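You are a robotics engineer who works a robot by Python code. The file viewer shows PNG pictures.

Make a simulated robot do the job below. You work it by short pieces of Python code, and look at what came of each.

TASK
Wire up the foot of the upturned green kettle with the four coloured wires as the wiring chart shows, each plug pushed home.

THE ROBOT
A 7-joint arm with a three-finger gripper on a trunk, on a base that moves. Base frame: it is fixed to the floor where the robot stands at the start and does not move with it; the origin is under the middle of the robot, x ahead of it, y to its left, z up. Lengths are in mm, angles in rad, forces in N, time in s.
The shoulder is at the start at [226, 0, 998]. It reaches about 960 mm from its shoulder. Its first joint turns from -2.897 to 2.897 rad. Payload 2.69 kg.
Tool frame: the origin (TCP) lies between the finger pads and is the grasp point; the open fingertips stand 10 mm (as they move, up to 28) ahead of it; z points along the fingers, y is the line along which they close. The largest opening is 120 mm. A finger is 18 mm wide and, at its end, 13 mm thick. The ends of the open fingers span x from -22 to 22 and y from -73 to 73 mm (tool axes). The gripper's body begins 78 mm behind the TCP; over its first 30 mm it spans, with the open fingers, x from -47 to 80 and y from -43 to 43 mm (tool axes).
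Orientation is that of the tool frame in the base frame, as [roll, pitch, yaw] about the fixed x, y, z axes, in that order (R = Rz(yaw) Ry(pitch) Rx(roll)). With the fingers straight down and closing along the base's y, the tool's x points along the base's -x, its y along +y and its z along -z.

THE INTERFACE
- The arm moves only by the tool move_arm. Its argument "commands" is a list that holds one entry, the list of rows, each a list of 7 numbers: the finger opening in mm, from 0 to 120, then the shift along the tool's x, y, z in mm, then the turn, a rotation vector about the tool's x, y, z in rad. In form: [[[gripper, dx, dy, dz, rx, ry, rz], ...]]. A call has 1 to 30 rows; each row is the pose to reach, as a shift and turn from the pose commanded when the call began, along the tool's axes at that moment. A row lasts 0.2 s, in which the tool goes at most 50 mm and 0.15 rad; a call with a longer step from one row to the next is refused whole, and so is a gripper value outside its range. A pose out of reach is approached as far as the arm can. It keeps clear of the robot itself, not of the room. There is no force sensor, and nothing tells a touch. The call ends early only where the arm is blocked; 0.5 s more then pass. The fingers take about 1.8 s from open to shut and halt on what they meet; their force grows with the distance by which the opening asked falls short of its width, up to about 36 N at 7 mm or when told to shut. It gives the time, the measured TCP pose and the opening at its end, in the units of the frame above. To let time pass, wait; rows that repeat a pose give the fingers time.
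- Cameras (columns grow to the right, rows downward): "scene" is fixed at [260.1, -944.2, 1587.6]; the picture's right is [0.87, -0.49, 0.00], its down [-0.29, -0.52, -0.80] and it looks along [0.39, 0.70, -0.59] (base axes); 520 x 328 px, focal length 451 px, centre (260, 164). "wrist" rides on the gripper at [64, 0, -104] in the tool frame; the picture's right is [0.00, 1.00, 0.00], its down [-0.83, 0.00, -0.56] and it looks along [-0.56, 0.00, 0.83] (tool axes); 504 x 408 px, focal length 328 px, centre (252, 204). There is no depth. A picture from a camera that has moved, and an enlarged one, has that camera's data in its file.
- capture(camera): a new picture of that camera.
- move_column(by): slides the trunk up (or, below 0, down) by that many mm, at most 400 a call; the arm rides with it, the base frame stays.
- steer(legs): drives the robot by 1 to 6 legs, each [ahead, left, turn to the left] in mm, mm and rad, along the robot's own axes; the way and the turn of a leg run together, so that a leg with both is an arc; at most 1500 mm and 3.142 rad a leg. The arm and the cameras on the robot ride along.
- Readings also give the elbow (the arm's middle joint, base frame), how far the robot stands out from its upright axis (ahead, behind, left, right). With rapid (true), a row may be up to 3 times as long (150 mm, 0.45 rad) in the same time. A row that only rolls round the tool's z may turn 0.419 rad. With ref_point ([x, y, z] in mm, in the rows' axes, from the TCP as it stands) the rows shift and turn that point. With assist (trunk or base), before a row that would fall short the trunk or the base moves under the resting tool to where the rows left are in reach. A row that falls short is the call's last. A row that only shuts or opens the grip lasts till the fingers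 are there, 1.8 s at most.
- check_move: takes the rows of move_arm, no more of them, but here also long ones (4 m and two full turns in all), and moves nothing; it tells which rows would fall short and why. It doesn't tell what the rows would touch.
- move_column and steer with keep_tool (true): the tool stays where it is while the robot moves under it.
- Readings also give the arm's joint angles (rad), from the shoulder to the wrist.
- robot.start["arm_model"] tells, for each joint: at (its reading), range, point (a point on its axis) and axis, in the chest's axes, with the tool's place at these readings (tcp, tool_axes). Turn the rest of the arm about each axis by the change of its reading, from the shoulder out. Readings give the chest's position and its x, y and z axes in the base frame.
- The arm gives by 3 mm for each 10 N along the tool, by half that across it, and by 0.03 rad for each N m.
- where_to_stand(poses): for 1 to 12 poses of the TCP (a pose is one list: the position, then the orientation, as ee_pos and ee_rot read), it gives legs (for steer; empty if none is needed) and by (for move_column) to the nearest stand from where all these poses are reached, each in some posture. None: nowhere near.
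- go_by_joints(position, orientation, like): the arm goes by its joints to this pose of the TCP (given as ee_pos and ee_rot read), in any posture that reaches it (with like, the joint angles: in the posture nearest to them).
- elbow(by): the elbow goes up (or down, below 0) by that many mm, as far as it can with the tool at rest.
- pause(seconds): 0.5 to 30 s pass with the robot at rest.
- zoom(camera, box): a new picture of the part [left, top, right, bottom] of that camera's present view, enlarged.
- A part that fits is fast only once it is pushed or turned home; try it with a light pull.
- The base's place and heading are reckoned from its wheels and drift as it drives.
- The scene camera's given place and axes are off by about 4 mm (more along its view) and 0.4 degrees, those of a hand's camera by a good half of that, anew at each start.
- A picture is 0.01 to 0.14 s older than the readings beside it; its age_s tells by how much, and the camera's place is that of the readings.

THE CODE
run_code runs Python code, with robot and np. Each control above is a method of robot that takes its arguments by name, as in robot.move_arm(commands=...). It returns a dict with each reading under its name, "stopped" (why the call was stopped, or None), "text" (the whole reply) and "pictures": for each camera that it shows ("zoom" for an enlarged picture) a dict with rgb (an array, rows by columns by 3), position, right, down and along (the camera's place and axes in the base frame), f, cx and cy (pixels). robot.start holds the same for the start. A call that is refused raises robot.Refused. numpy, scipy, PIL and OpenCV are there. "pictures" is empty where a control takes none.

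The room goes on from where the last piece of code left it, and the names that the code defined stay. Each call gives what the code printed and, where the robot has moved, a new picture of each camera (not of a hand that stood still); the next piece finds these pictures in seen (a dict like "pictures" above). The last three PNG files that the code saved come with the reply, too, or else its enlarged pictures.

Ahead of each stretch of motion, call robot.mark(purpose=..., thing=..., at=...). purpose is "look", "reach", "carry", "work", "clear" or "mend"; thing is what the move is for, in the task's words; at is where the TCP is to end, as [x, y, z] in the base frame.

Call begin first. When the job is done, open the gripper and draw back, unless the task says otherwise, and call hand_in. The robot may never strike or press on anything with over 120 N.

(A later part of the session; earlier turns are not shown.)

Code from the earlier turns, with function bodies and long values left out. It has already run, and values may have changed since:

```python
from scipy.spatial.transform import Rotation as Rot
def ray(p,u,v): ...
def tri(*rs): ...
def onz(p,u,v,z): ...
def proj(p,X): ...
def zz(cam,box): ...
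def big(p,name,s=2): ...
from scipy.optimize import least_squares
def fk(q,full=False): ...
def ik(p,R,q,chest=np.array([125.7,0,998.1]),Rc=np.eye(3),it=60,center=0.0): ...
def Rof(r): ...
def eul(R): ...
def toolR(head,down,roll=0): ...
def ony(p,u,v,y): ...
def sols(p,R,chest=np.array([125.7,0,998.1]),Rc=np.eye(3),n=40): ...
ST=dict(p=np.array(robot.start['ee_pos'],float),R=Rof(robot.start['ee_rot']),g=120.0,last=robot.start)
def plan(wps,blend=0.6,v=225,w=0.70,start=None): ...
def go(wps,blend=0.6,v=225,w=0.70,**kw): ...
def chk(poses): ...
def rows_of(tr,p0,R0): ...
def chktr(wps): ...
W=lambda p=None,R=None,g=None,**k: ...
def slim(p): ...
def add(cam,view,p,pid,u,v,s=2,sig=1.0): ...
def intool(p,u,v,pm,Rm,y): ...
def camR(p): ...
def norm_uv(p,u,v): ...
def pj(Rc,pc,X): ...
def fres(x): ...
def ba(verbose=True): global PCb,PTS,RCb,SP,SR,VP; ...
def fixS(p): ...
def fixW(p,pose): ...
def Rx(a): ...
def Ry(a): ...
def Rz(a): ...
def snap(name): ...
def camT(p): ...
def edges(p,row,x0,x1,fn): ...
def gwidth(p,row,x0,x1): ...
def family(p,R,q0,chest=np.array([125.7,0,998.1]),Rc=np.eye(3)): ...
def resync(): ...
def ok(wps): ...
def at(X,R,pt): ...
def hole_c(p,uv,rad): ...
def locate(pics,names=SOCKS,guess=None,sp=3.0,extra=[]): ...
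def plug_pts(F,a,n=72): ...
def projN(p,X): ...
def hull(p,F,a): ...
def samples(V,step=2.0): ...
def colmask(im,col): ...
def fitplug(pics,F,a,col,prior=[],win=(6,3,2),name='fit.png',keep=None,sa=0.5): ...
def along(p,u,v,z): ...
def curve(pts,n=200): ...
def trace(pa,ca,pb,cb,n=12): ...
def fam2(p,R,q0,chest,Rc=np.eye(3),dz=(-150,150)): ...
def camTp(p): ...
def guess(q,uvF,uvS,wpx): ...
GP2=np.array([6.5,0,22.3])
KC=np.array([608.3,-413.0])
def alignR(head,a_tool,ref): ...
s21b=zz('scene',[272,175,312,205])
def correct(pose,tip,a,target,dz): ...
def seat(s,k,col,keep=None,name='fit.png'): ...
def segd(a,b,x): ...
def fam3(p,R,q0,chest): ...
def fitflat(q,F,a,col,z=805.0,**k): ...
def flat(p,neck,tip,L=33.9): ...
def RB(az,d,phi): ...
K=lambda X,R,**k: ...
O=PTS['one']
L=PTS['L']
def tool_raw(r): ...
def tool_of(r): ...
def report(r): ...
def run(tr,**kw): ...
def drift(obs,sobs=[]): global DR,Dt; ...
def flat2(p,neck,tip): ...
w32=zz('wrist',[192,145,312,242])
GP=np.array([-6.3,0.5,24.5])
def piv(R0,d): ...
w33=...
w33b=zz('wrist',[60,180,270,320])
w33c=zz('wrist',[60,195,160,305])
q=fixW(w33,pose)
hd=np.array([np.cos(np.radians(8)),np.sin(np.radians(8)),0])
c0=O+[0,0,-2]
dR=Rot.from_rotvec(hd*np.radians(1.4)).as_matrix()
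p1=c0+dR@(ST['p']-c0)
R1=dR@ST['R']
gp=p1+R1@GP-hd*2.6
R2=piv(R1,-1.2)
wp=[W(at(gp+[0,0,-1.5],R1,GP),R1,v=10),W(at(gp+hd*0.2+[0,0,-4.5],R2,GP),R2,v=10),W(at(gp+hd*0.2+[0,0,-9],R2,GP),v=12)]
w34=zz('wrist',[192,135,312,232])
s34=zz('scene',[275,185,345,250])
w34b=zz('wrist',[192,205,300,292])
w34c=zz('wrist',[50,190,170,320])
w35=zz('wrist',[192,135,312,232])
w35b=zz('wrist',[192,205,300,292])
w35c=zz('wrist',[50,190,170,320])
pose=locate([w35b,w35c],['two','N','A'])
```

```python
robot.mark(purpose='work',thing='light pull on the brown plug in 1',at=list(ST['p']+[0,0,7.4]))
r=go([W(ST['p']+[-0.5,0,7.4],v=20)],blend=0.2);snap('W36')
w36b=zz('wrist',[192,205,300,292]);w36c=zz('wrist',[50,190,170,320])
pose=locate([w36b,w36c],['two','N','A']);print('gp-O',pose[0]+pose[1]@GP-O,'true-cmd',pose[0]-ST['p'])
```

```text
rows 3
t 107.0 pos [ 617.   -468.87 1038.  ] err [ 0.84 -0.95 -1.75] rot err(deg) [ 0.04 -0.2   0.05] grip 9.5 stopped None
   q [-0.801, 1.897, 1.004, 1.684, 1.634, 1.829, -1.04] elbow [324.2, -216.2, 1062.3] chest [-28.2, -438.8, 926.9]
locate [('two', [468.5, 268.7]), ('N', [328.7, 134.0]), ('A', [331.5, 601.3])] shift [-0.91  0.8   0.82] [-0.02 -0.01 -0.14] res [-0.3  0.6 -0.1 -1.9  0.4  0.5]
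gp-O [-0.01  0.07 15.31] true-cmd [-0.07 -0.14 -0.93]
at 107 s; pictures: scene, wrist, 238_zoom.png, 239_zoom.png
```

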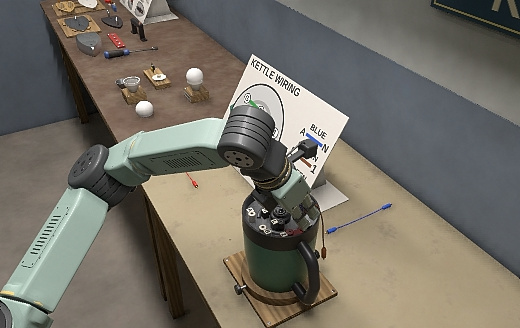

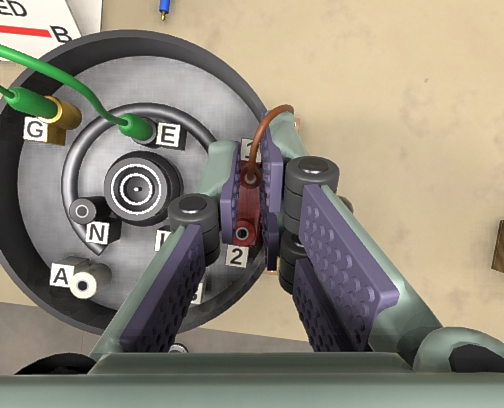

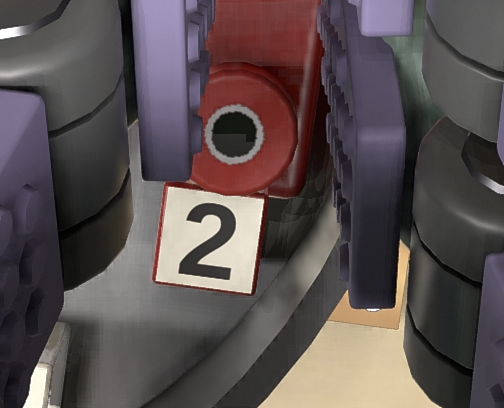

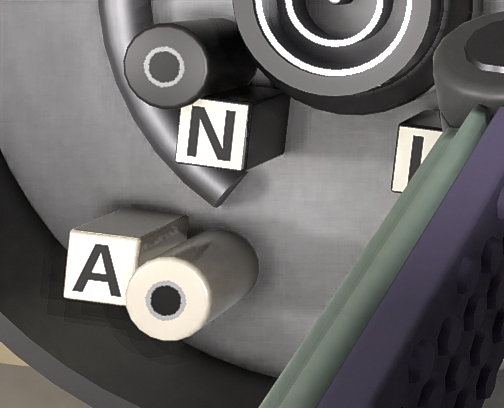

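```python
p0,R0=ST['p'].copy(),ST['R'].copy()
robot.mark(purpose='clear',thing='brown plug in 1',at=list(p0+[-36,-8,120]))
r=run([(p0,R0,17)]+plan([W(p0+[-14,-2,10],g=20,v=60),W(p0+[-36,-8,22],g=26,v=100)],blend=0.2,start=dict(p=p0,R=R0,g=17)))
r=robot.move_column(by=95);ST['p']=ST['p']+[0,0,95];report(r)
s37=zz('scene',[280,185,360,270]);big(s37,'a.png')
w37=robot.capture(camera='wrist')['pictures']['wrist']
```

```text
t 108.6 pos [ 579.12 -477.56 1060.1 ] err [-1.04 -1.63 -1.65] rot err(deg) [ 0.01 -0.32 -0.09] grip 26.4 stopped None
   q [-0.824, 1.937, 0.937, 1.74, 1.566, 1.88, -1.101] elbow [315.0, -216.6, 1078.6] chest [-28.4, -438.8, 927.2]
t 110.5 pos [ 579.62 -476.96 1156.  ] err [-0.54 -1.03 -0.75] rot err(deg) [-0.01 -0.15 -0.04] grip 26.4 stopped None
   q [-0.822, 1.932, 0.935, 1.74, 1.567, 1.883, -1.101] elbow [314.8, -218.2, 1167.3] chest [-28.5, -439.7, 1021.7]
at 111 s; pictures: scene, wrist, a.png
```

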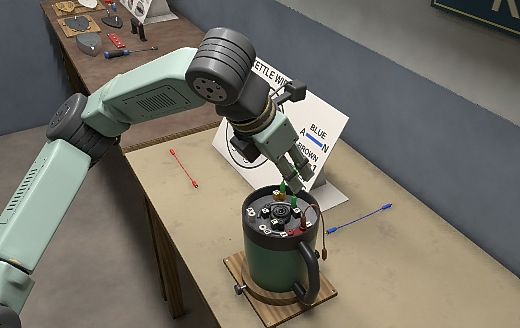

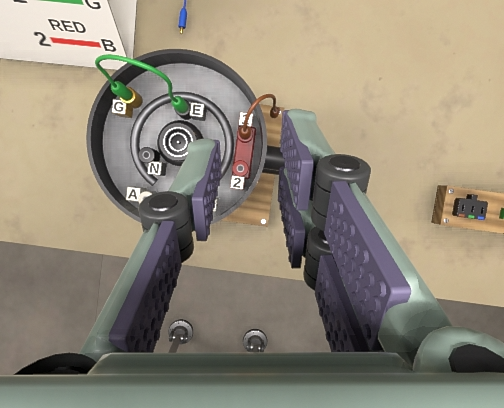

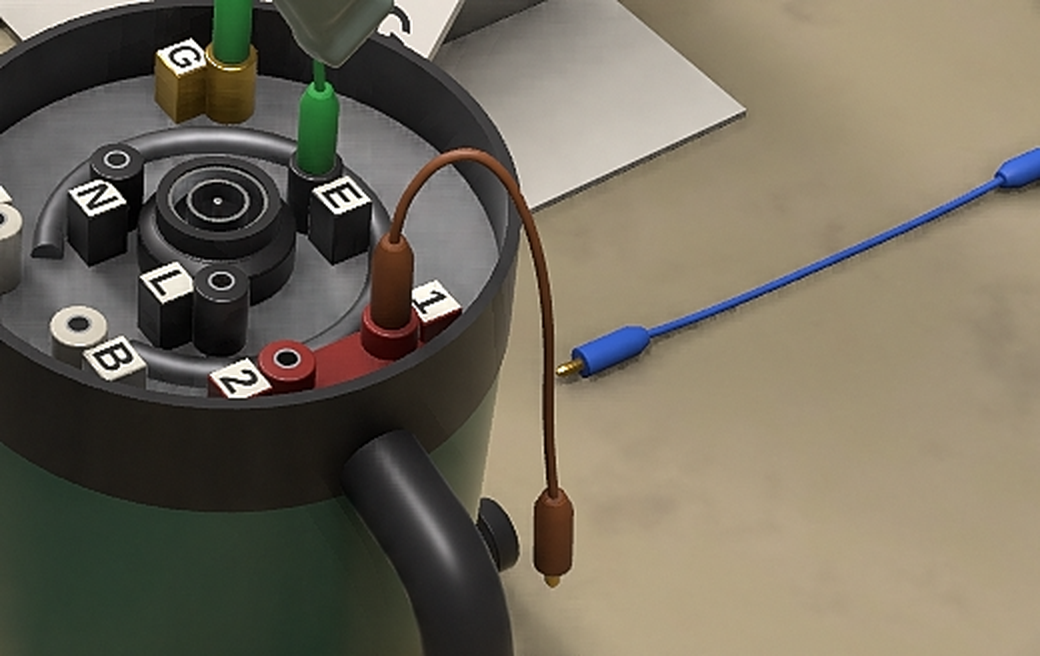

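```python
s37b=zz('scene',[285,207,325,240])
def seatm(s,k,neck):
    """height of the neck over the socket from a hand-read neck centre"""
    o,d=ray(fixS(s),neck[0]/2,neck[1]/2);t=((PTS[k][:2]-o[:2])@d[:2])/(d[:2]@d[:2]);X=o+d*t;print(k,'neck',X-PTS[k])
big(s37b,'a.png')
F=fitplug([fixS(s37b)],O,[0,0,1],'brown',win=(8,4,2),prior=[lambda F,a:(F[:2]-O[:2])/0.1],sa=0.02,keep=lambda j,x:x[1]<400,name='b.png')[0];print(F-O)
w37b=zz('wrist',[130,85,290,215])
pose=locate([w37b],['two','N'])
w37c=zz('wrist',[232,80,316,148]);big(w37c,'c.png')
```

```text
face [ 622.86 -467.7   996.18] axis [0.039, 0.089, 0.995] tip [ 622.49 -468.56  986.62] n [111] med 0.82 sd [0.11 0.17 0.28] [0.15 0.77]
[-0.03  0.18 -2.97]
locate [('two', [694.8, 523.2]), ('N', [103.9, 439.3])] shift [ 0.16  0.34 -0.28] [ 0.01 -0.   -0.24] res [-0.1  0.4  0.1 -0.4]
at 111 s; pictures: a.png, b.png, c.png
```

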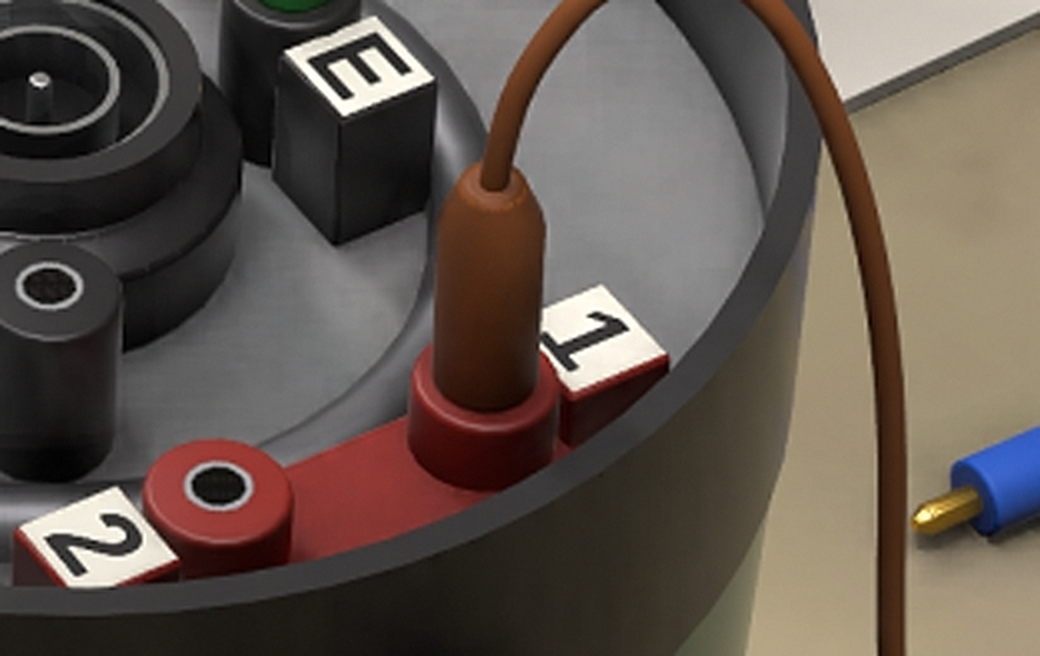

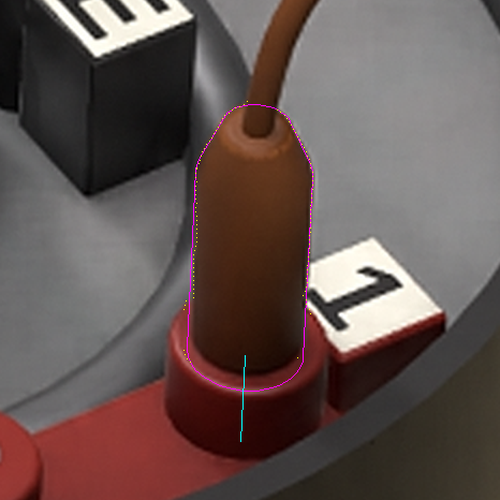

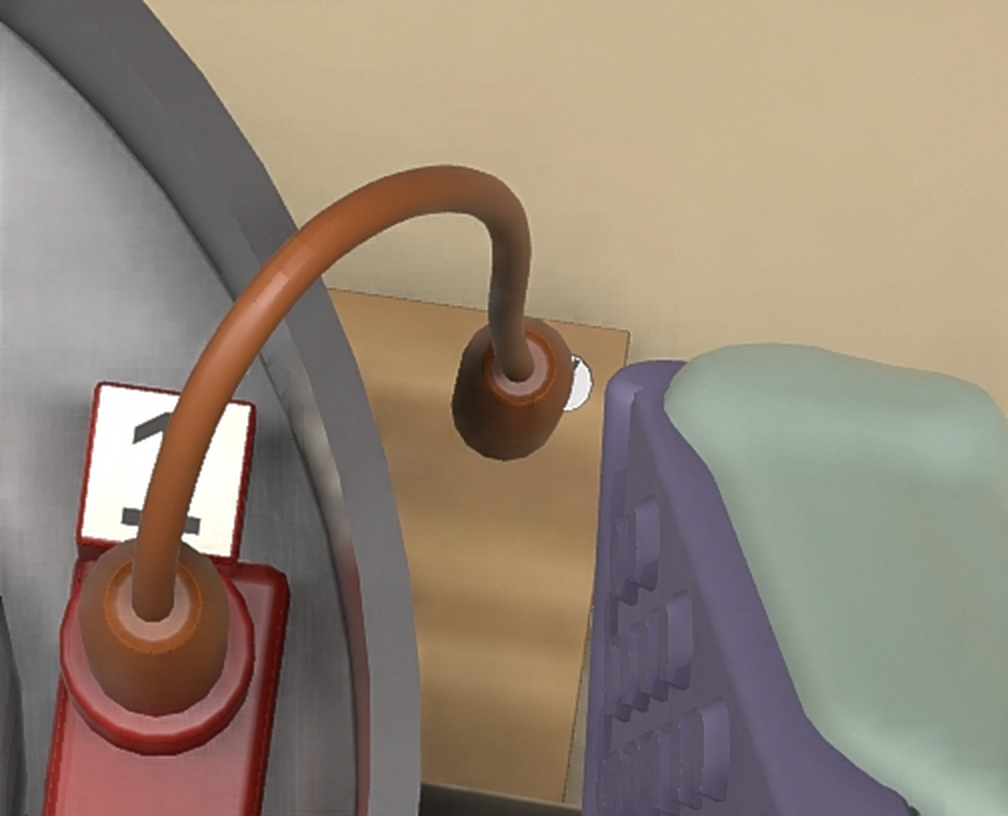

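```python
seatm(s37b,'one',(494,188));seatm(s21b,'G',(325,162))
print(tri(ray(fixS(s37b),494/2,188/2),ray(fixW(w37c,pose),152/2,606/2))[0]-O)
N2=tri(ray(fixS(s37),553/2,497/2),ray(fixW(w37c,pose),518/2,367/2));print(N2)
Fw,aw=fitplug([fixS(s37),fixW(w37c,pose)],N2[0]-[0,0,25],[0,0,1],'brown',win=(6,4,2))
print(Fw[:2]-KC,np.linalg.norm(Fw[:2]-KC))
ch=np.array([-28.5+2,-439.7-3.4,1021.7])
for h,d in[(70,62),(80,62),(90,62),(80,70),(95,75)]:
    R=toolR(h,d,180);print(h,d);fam2(at(Fw+14*aw,R,GP2),R,[-0.4,1.9,1.5,1.1,1.4,1.9,0.9],ch)
```

```text
one neck [-0.49  0.37 23.36]
G neck [ 0.33 -0.22 23.99]
[-1.01 -0.12 23.99]
(array([ 658.08, -493.32,  941.  ]), [0.04, 0.04])
face [ 660.1  -493.98  916.61] axis [-0.083, 0.025, 0.996] tip [ 660.9  -494.22  907.05] n [56, 47] med 0.53 sd [0.03 0.04 0.11] [0.15 0.15]
[ 51.8  -80.98] 96.12921918109974
70 62
   elbow [ 403.86 -318.02 1099.66] [-0.46  1.78  1.44  1.45  1.8   2.01  1.03]
   elbow [ 387.87 -324.08 1155.36] [-0.47  1.96  1.64  1.45  1.58  1.83  1.  ]
   elbow [ 366.7  -347.98 1211.04] [-0.42  2.15  1.89  1.45  1.36  1.63  1.02]
80 62
   elbow [ 405.69 -334.43 1114.97] [-0.42  1.83  1.52  1.36  1.71  2.01  0.89]
   elbow [ 388.12 -346.6  1171.9 ] [-0.4   2.02  1.76  1.36  1.46  1.81  0.89]
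90 62
   elbow [ 406.96 -351.42 1127.8 ] [-0.37  1.87  1.6   1.26  1.61  2.01  0.76]
   elbow [ 388.69 -369.35 1183.18] [-0.33  2.07  1.89  1.26  1.34  1.81  0.79]
80 70
   elbow [ 404.27 -316.21 1094.86] [-0.46  1.76  1.39  1.35  1.7   2.01  0.92]
   elbow [ 388.39 -320.24 1150.58] [-0.48  1.94  1.62  1.35  1.47  1.82  0.91]
   elbow [ 367.5  -344.24 1207.85] [-0.43  2.15  1.9   1.35  1.22  1.62  0.96]
95 75
   elbow [ 404.71 -317.12 1094.45] [-0.46  1.76  1.38  1.27  1.62  2.01  0.7 ]
   elbow [ 387.95 -321.9  1153.21] [-0.47  1.95  1.65  1.27  1.35  1.81  0.72]
   elbow [ 367.57 -348.73 1210.06] [-0.42  2.16  1.97  1.27  1.08  1.61  0.79]
at 111 s; pictures: fit.png
```

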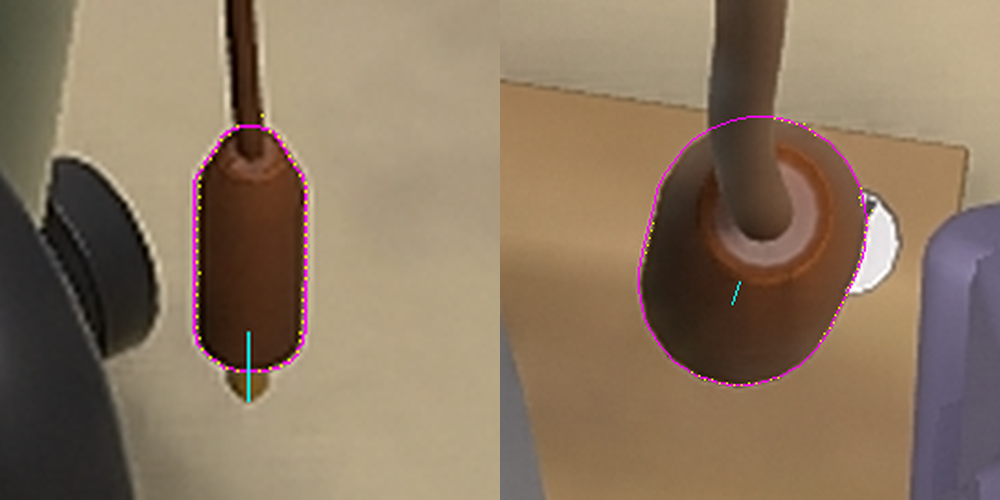

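```python
ST['p']=pose[0].copy()
GP3=np.array([6.0,0,22.0])
Rg=toolR(104,71);tg=Fw+aw*14.5;pg=at(tg,Rg,GP3)
robot.mark(purpose='reach',thing='free plug of the brown wire',at=list(pg))
wp=[W([650,-540,1095],toolR(70,66),24),W(pg-Rg[:,2]*85+[3,-8,0],Rg,22),W(pg-Rg[:,2]*26,g=20,v=90)]
if ok(wp):
    r=go(wp,v=180,w=0.6,blend=0.4);snap('W38')
    s38=zz('scene',[295,215,355,275]);big(s38,'a.png')
    w38=zz('wrist',[192,95,312,192]);big(w38,'b.png')
```

```text
18 every row is in reach
rows 20
t 115.0 pos [ 663.81 -514.36  975.7 ] err [-0.24 -0.08  1.21] rot err(deg) [-0.25 -0.1   0.29] grip 21.0 stopped None
   q [-0.333, 1.974, 1.702, 1.101, 1.339, 1.913, -2.532] elbow [396.4, -363.2, 1158.8] chest [-28.7, -439.8, 1021.7]
at 115 s; pictures: scene, wrist, a.png, b.png
```

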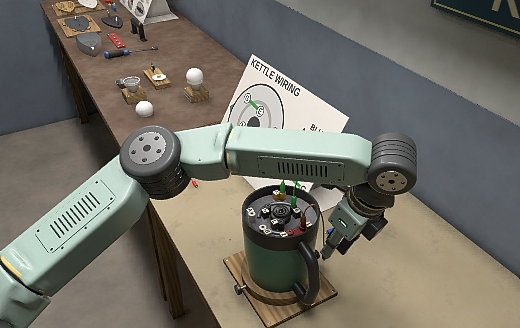

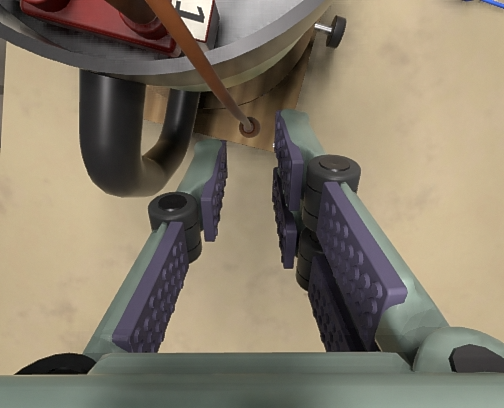

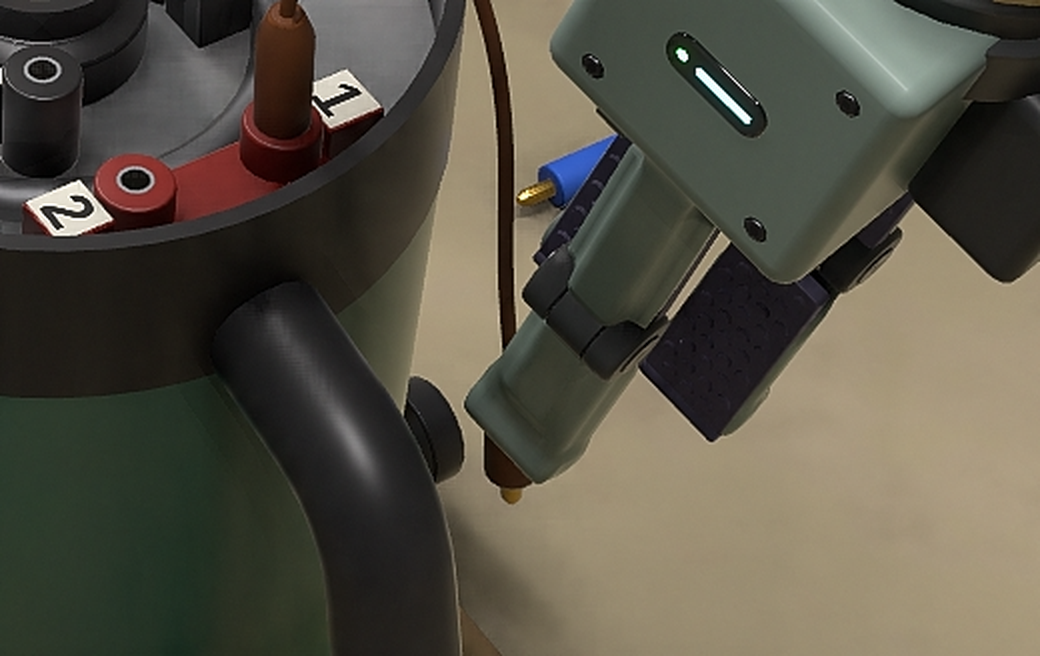

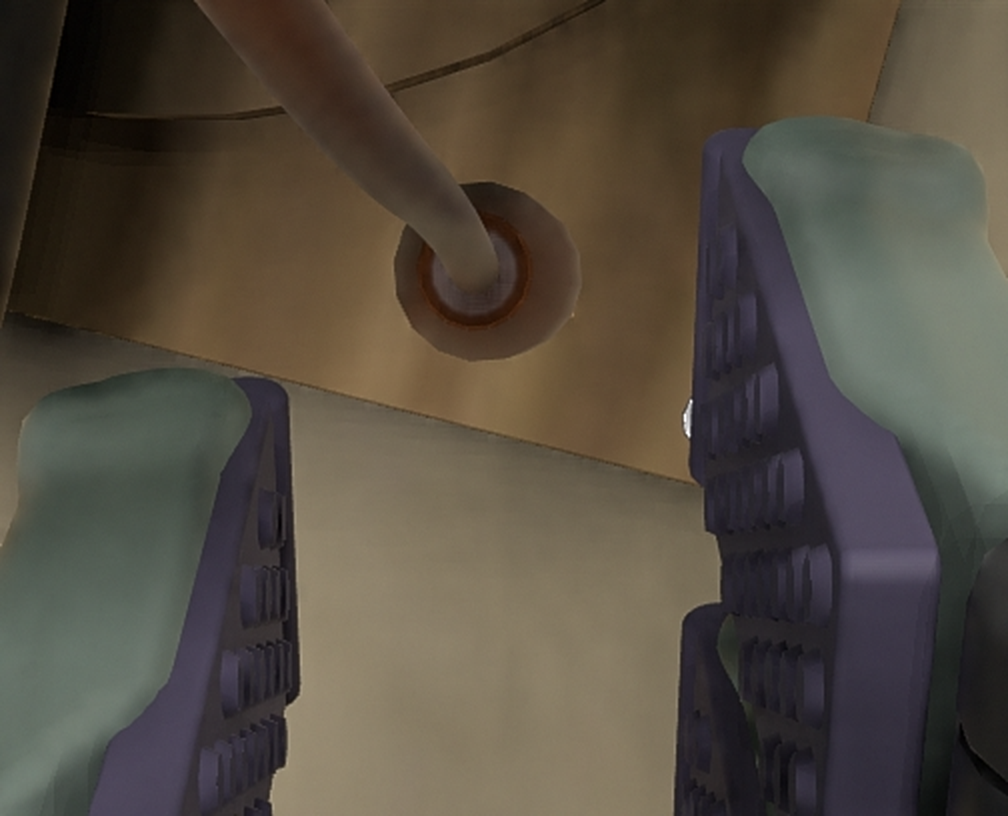

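```python
pm,Rm=tool_of(ST['last']);pm=(pm+ST['p'])/2
nk=Rm.T@(Fw+24.6*aw-pm);At=Rm.T@aw
o=onz(camT(w38),475/2,272/2,nk[2]);print('pred neck',nk,'seen',o,'axis',At)
s=o-At*10.1;print('s14.5',s)
d=s-GP3;print('move',d)
p1=ST['p']+ST['R']@d
tr=plan([W(p1,g=18,v=50)],blend=0.3);tr+=[(p1,ST['R'],6.5)]*2
r=run(tr);snap('W39')
s39=zz('scene',[295,220,355,280]);big(s39,'a.png')
w39=zz('wrist',[197,100,307,189]);big(w39,'b.png')
```

```text
pred neck [ 9.7  -0.54 39.16] seen [10.19 -0.34 39.16] axis [ 0.36 -0.07 -0.93]
s14.5 [ 6.53  0.41 48.55]
move [ 0.53  0.41 26.55]
t 117.1 pos [ 661.59 -505.86  949.7 ] err [-0.64 -0.55  0.14] rot err(deg) [-0.25 -0.1   0.29] grip 9.5 stopped None
   q [-0.37, 1.948, 1.712, 1.162, 1.347, 1.873, -2.557] elbow [399.7, -352.5, 1149.9] chest [-28.7, -439.7, 1021.7]
at 117 s; pictures: scene, wrist, a.png, b.png
```

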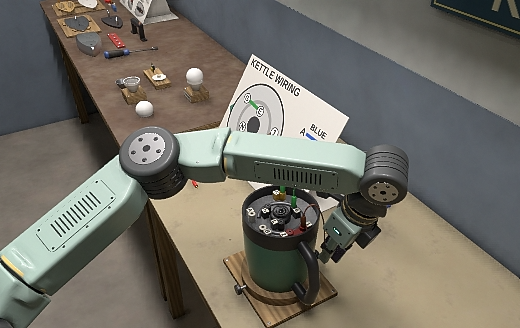

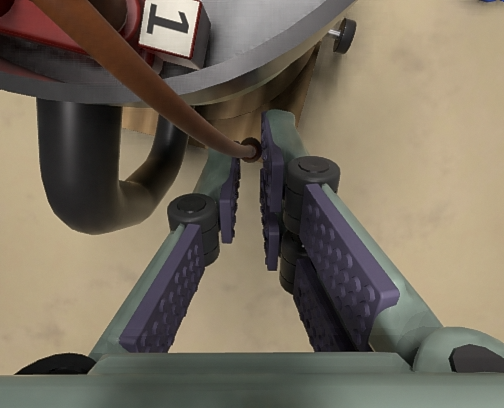

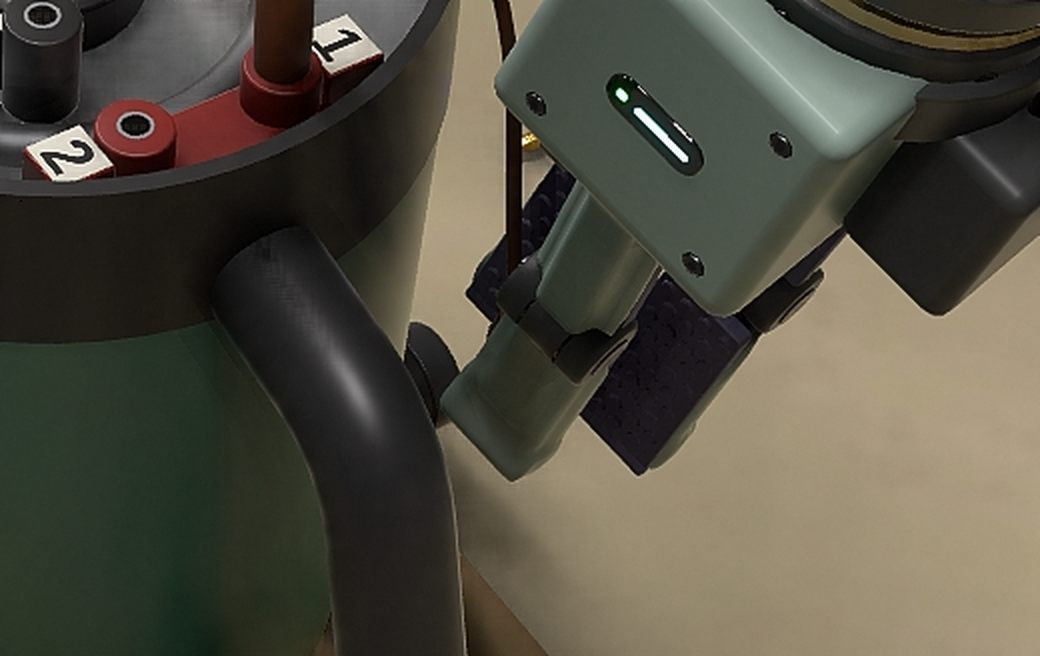

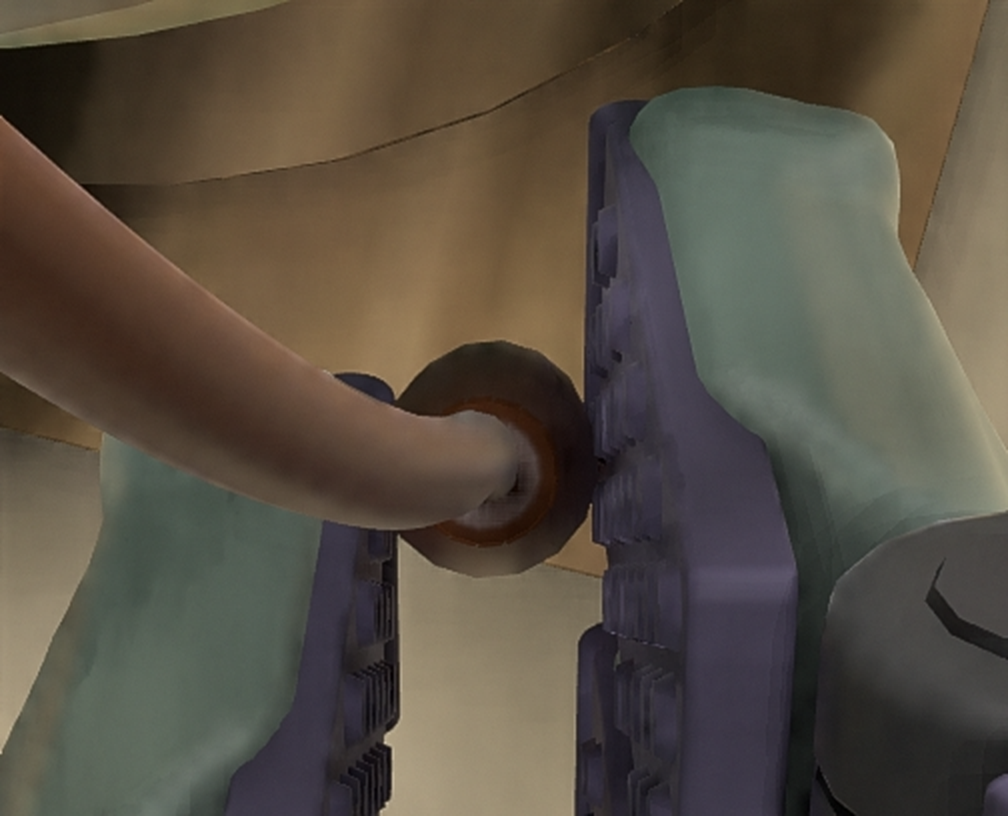

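```python
A2=np.array([0.33,-0.02,-0.944]);A2/=np.linalg.norm(A2);TIP=GP3-A2*23.8;print(TIP)
def RA(h): return alignR(0,A2,toolR(h,70))
KT=lambda X,R,**k:W(at(X,R,TIP),R,**k)
robot.mark(purpose='carry',thing='second brown plug to socket L',at=list(at(L,RA(72),TIP)))
wp=[KT([661,-500,960],RA(104)),KT([650,-512,1018],RA(100)),KT([608,-512,1024],RA(88)),KT([584,-475,1022],RA(78)),KT(L+[0,0,17],RA(72)),KT(L+[0,0,8],RA(72),v=40)]
if ok(wp):
    r=go(wp,v=110,w=0.5,blend=0.4);snap('W40')
    s40=zz('scene',[255,180,320,235]);big(s40,'a.png')
    w40=zz('wrist',[197,100,307,189]);big(w40,'b.png')
```

```text
[-1.85  0.48 44.46]
9 every row is in reach
rows 15
t 120.4 pos [ 588.56 -451.14 1050.7 ] err [-1.49 -0.51  0.95] rot err(deg) [0.12 0.21 0.02] grip 9.5 stopped None
   q [-0.724, 2.138, 1.463, 1.553, 1.283, 1.868, -2.082] elbow [321.2, -266.4, 1216.3] chest [-28.9, -440.1, 1021.0]
at 120 s; pictures: scene, wrist, a.png, b.png
```

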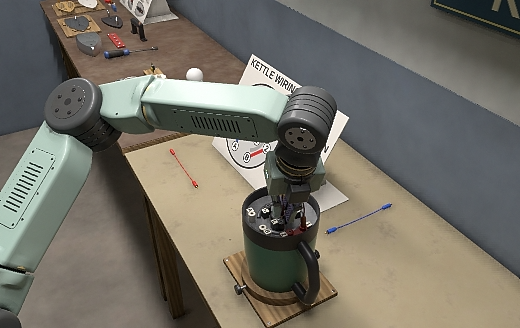

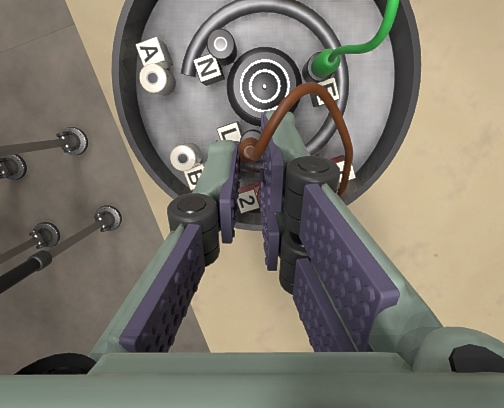

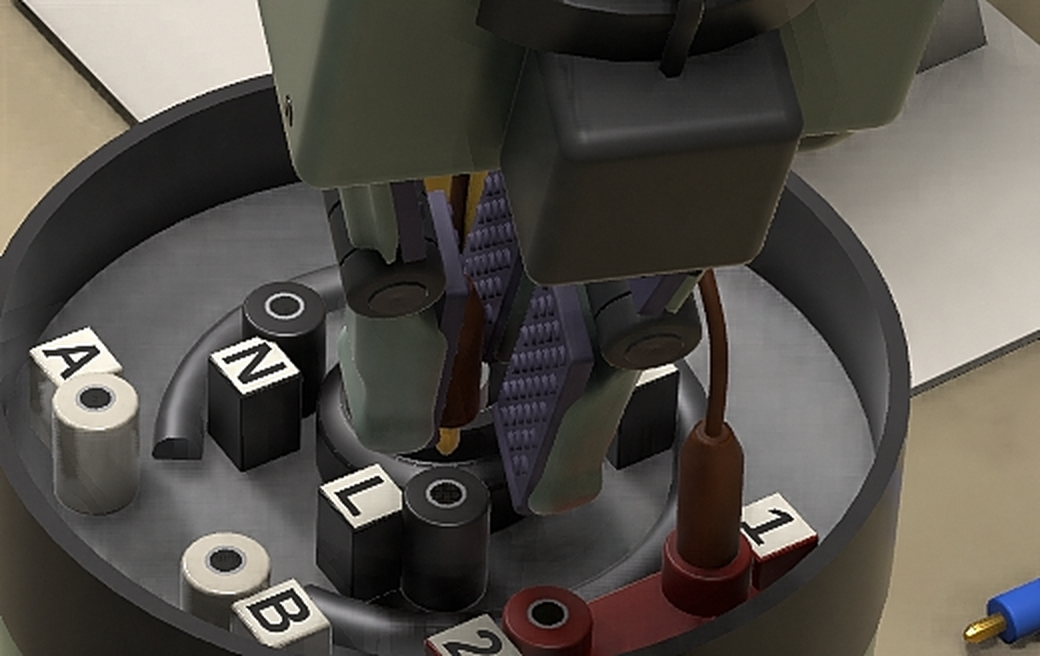

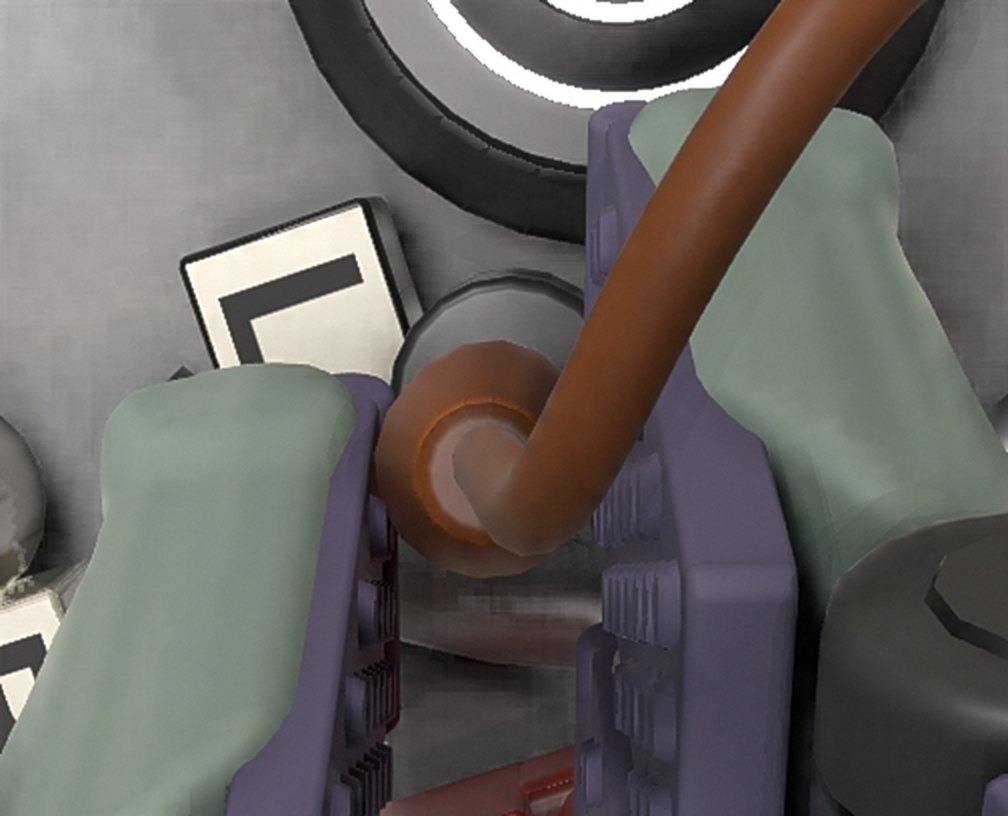

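```python
w40b=zz('wrist',[130,20,250,180])
pose=locate([w40b],['N','A','B']);print('true-cmd',pose[0]-ST['p'])
s40b=zz('scene',[270,197,295,222]);big(s40b,'a.png')
qw=fixW(w40,pose);qs=fixS(s40)
def rayd(p,uv,X):
    o,d=ray(p,uv[0]/2,uv[1]/2);return np.cross(X-o,d)
pri=[lambda F,a:rayd(qs,(445,454),F-9.3*a)/0.02,lambda F,a:rayd(qw,(485,471),F+24.7*a)/0.03]
Fw,aw=fitplug([qw],pose[0]+pose[1]@(TIP+9*A2),[0,0,1],'brown',win=(10,6,3),prior=pri,keep=lambda j,x:x[0]<550 and (x[1]<400 or x[0]<480))
print('tip-L',Fw-9.3*aw-L,'tilt',np.degrees(aw[:2]),'tool',pose[1].T@(Fw-pose[0]),pose[1].T@aw)
print('neck in scene',proj(fixS(s40b),Fw+24.7*aw)*2,'tip',proj(fixS(s40b),Fw-9.3*aw)*2,'L',proj(fixS(s40b),L)*2)
```

```text
locate [('N', [662.0, 107.6]), ('A', [313.3, 296.5]), ('B', [467.0, 706.5])] shift [ 0.03  0.06 -0.63] [ 0.01  0.05 -0.27] res [ 0.5  6.3 -1.3 -2.1  0.4 -0.1]
true-cmd [-1.46 -0.46  0.32]
face [ 592.59 -438.51 1018.23] axis [0.005, 0.01, 1.0] tip [ 592.55 -438.61 1008.63] n [81] med 0.95 sd [0.02 0.01 0.08] [0.08 0.11]
tip-L [-1.14 -0.39  9.76] tilt [0.28 0.58] tool [ 1.93  0.66 34.4 ] [ 0.34 -0.02 -0.94]
neck in scene [496.15 184.4 ] tip [482.76 548.66] L [489.67 640.08]
at 120 s; pictures: a.png, fit.png
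```

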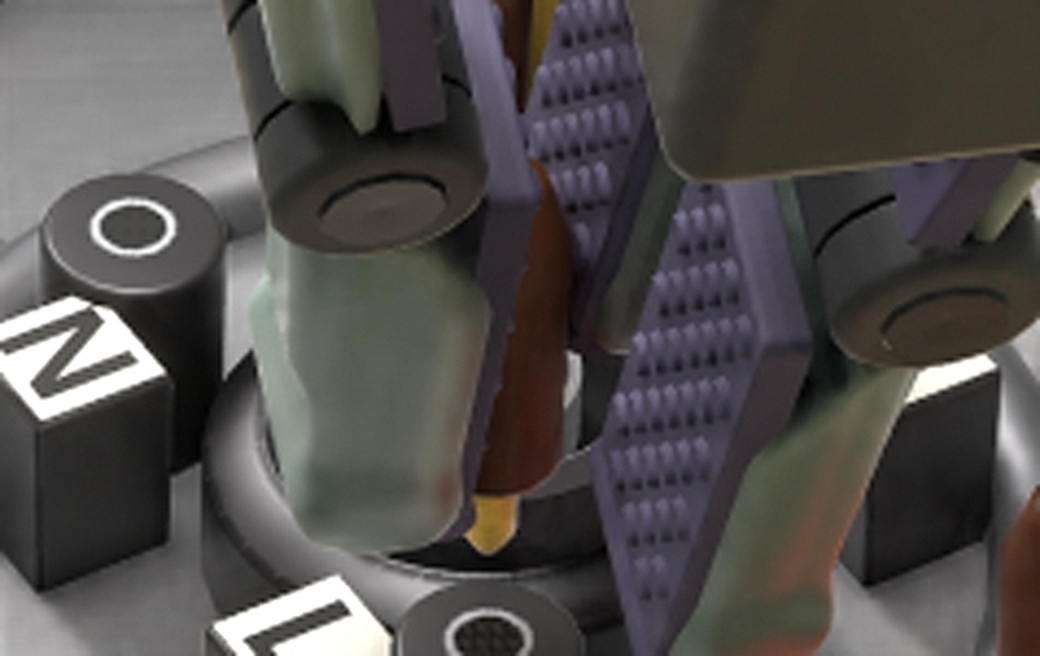

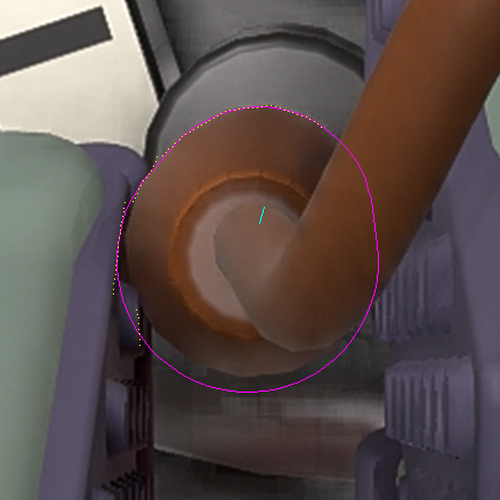

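```python
big(w40b,'a.png')
def fitpts(obs,F0,a0=(0,0,1)):
    """obs: (picture in world, (u,v) at 2x, s along the axis from the face, sigma mm)"""
    def res(x):
        a=np.array([x[3],x[4],1.]);a/=np.linalg.norm(a)
        return np.concatenate([rayd(p,uv,x[:3]+s*a)/sg for p,uv,s,sg in obs])
    r=least_squares(res,np.r_[F0,a0[0],a0[1]]);a=np.array([r.x[3],r.x[4],1.]);a/=np.linalg.norm(a)
    print('res',np.linalg.norm(r.fun.reshape(-1,3),axis=1).round(1));return r.x[:3],a
pose=locate([w40b],['A','B'],extra=[('L',w40,np.array([510,387])/2)]);print('true-cmd',pose[0]-ST['p'],'N px',proj(fixW(w40b,pose),PTS['N'])*2)
qw=fixW(w40,pose)
Fw,aw=fitpts([(qw,(497,439),0,0.15),(qw,(486.5,471.5),24.7,0.1),(fixS(s40b),(487,552),-9.2,0.15),(fixS(s40b),(507,453),0,0.5)],Fw)
print('tip-L',Fw-9.2*aw-L,'tilt',np.degrees(aw[:2]),'tool',pose[1].T@(Fw-pose[0]),pose[1].T@aw)
```

```text
locate [('L', [510.0, 387.0]), ('A', [313.3, 296.5]), ('B', [467.0, 706.5])] shift [ 0.39 -0.08  1.16] [ 0.01 -0.01 -0.26] res [ 0.1  6.8 -0.2 -0.1  0.  -1.8]
true-cmd [-1.1  -0.59  2.11] N px [660.23 119.21]
res [0.7 0.2 0.9 2. ]
tip-L [-0.75 -0.6   9.44] tilt [0.93 1.25] tool [ 1.24  0.8  36.52] [ 0.36 -0.02 -0.93]
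at 120 s; pictures: a.png
```

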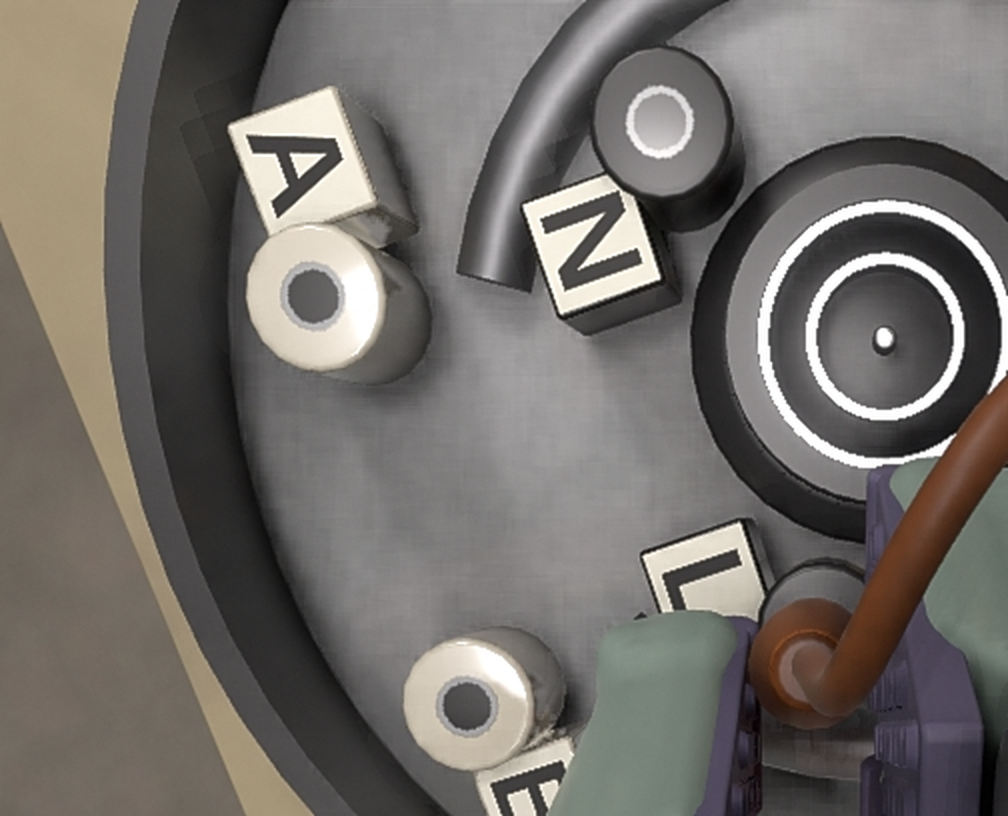

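```python
pose=locate([w40b],['A','B'],extra=[('N',w40b,np.array([660,121.5])/2),('c',w40b,np.array([884.5,340])/2)]);print('true-cmd',pose[0]-ST['p'])
qw=fixW(w40,pose)
Fw,aw=fitpts([(qw,(497,439),0,0.15),(qw,(486.5,471.5),24.7,0.1),(fixS(s40b),(487,552),-9.2,0.15),(fixS(s40b),(507,453),0,0.5)],Fw)
tipw=Fw-9.2*aw;print('tip-L',tipw-L,'tilt',np.degrees(aw[:2]),'tool',pose[1].T@(Fw-pose[0]),pose[1].T@aw)
assert np.linalg.norm((tipw-L)[:2])<2.5
robot.mark(purpose='work',thing='push the brown plug into socket L',at=list(ST['p']+[1,0.5,-19]))
p1,R1=correct(pose,tipw,aw,L,3)
r=go([W(p1,R1,v=25),W(p1+[0,0,-9],v=15)],blend=0.2);snap('W41')
s41=zz('scene',[268,200,298,228]);big(s41,'a.png')
w41=zz('wrist',[197,100,307,189]);big(w41,'b.png')
```

```text
locate [('N', [660.0, 121.5]), ('c', [884.5, 340.0]), ('A', [313.3, 296.5]), ('B', [467.0, 706.5])] shift [0.51 0.19 0.86] [-0.01  0.   -0.09] res [ 1.4 -0.5 -0.4  0.  -0.   0.7 -0.6 -0.2]
true-cmd [-0.98 -0.33  1.8 ]
res [0.4 0.2 0.8 2. ]
tip-L [-0.62 -0.37  9.19] tilt [0.85 1.33] tool [ 1.26  0.84 36.46] [ 0.36 -0.02 -0.93]
rows 6
t 121.9 pos [ 589.66 -450.93 1037.7 ] err [-0.38  0.32  3.5 ] rot err(deg) [ 0.25 -0.16  0.11] grip 9.5 stopped None
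   q [-0.724, 2.135, 1.484, 1.595, 1.312, 1.841, -2.115] elbow [323.6, -267.6, 1215.3] chest [-29.2, -440.0, 1021.2]
at 122 s; pictures: scene, wrist, a.png, b.png
```

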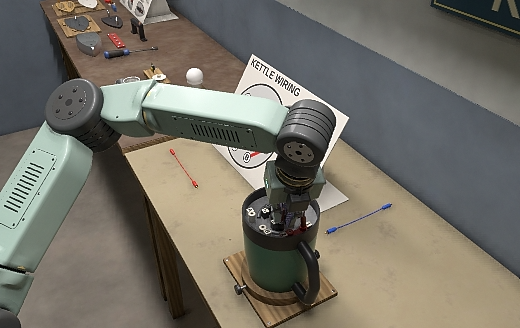

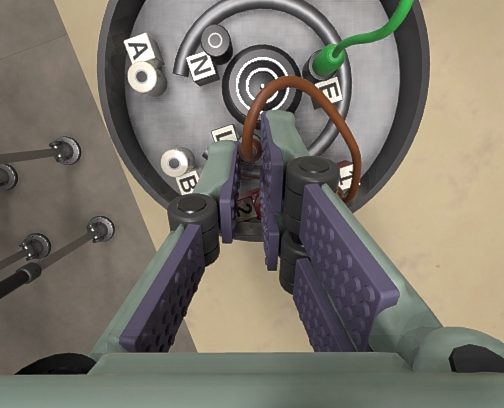

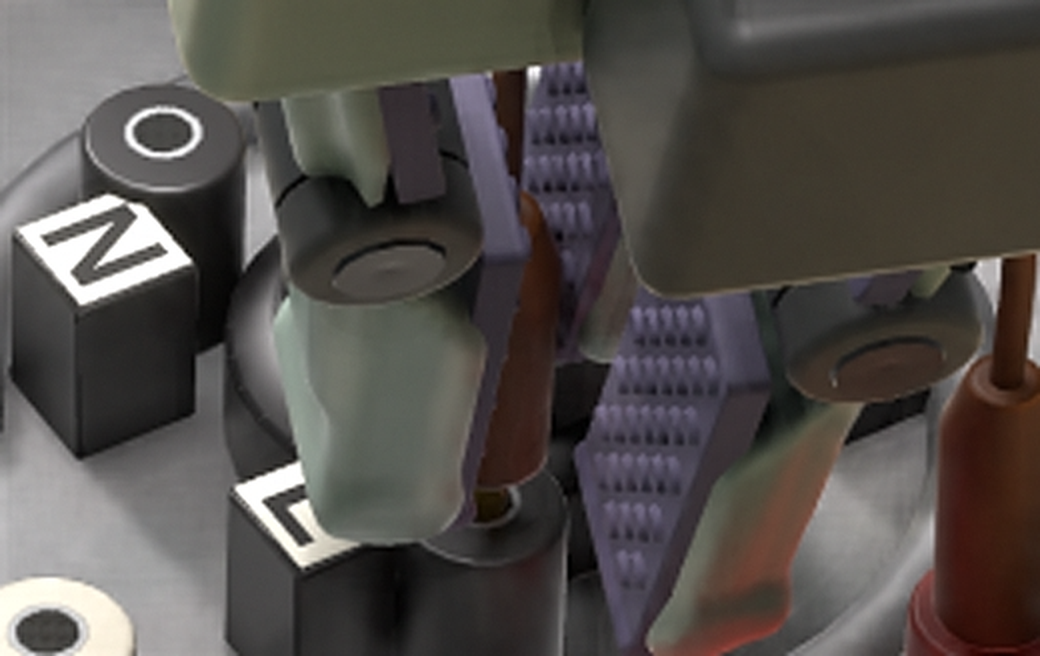

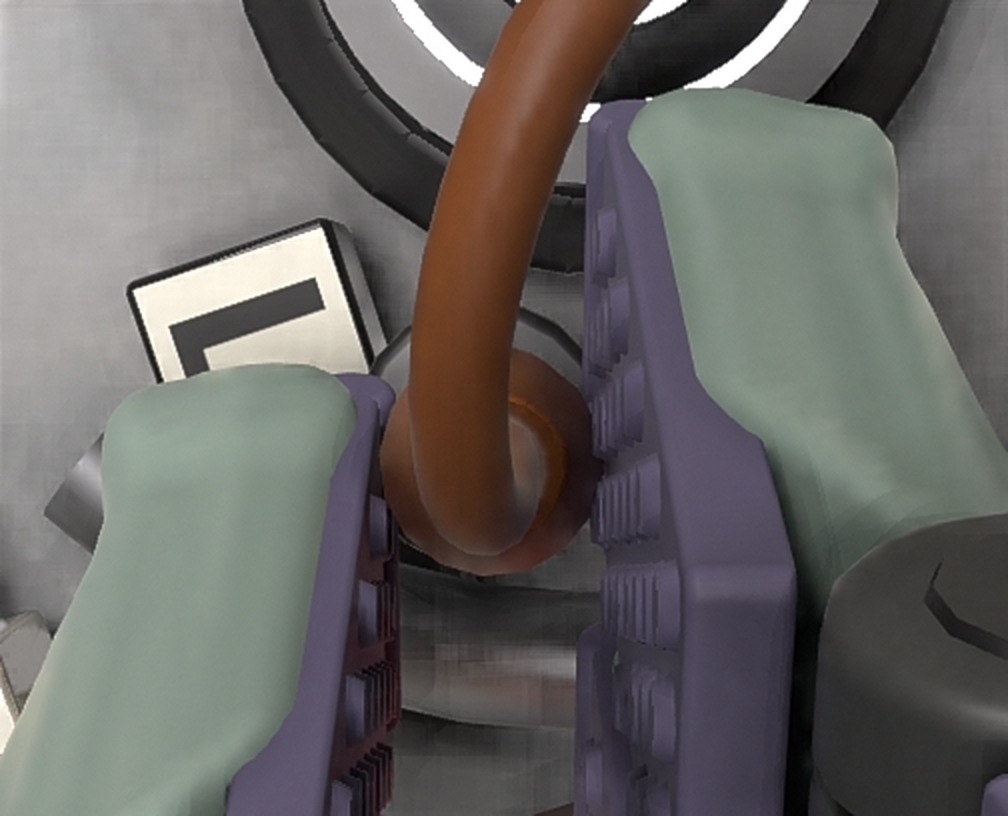

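```python
GPl=np.array([6.5,0.5,22.5]);gp=ST['p']+ST['R']@GPl;R0=ST['R'].copy()
hd=np.array([np.cos(np.radians(72)),np.sin(np.radians(72)),0])
wp=[W(at(gp+[0,0,-2]-hd*0.3,piv(R0,6),GPl),piv(R0,6),w=0.25),W(at(gp+[0,0,-4.5],piv(R0,4.8),GPl),piv(R0,4.8),v=12),W(at(gp+[0,0,-9],piv(R0,4.8),GPl),v=12)]
if ok(wp):
    r=go(wp,blend=0.2);snap('W42')
    s42=zz('scene',[268,203,298,231]);big(s42,'a.png')
    w42=zz('wrist',[197,100,307,189]);big(w42,'b.png')
    w42b=zz('wrist',[115,30,250,200])
    pose=locate([w42b],['A','B']);print('gp-L',pose[0]+pose[1]@GPl-L,'true-cmd',pose[0]-ST['p'],'corner',pose[0]+pose[1]@[-22,5,28]-PTS['two'])
```

```text
7 every row is in reach
rows 7
t 123.5 pos [ 590.06 -450.63 1033.4 ] err [-0.49 -0.91  7.09] rot err(deg) [ 0.43 -0.14  0.24] grip 9.5 stopped None
   q [-0.75, 2.101, 1.459, 1.578, 1.276, 1.824, -2.098] elbow [318.7, -253.6, 1209.1] chest [-29.8, -440.2, 1020.6]
locate [('A', [278.6, 194.7]), ('B', [452.2, 633.2])] shift [-0.25  0.73 -0.79] [-0.02 -0.   -0.07] res [ 0.3 -0.1 -0.4  0.1]
gp-L [ 0.21  0.23 13.69] true-cmd [-0.74 -0.19  6.29] corner [-3.29  4.01  0.26]
at 124 s; pictures: scene, wrist, a.png, b.png
```

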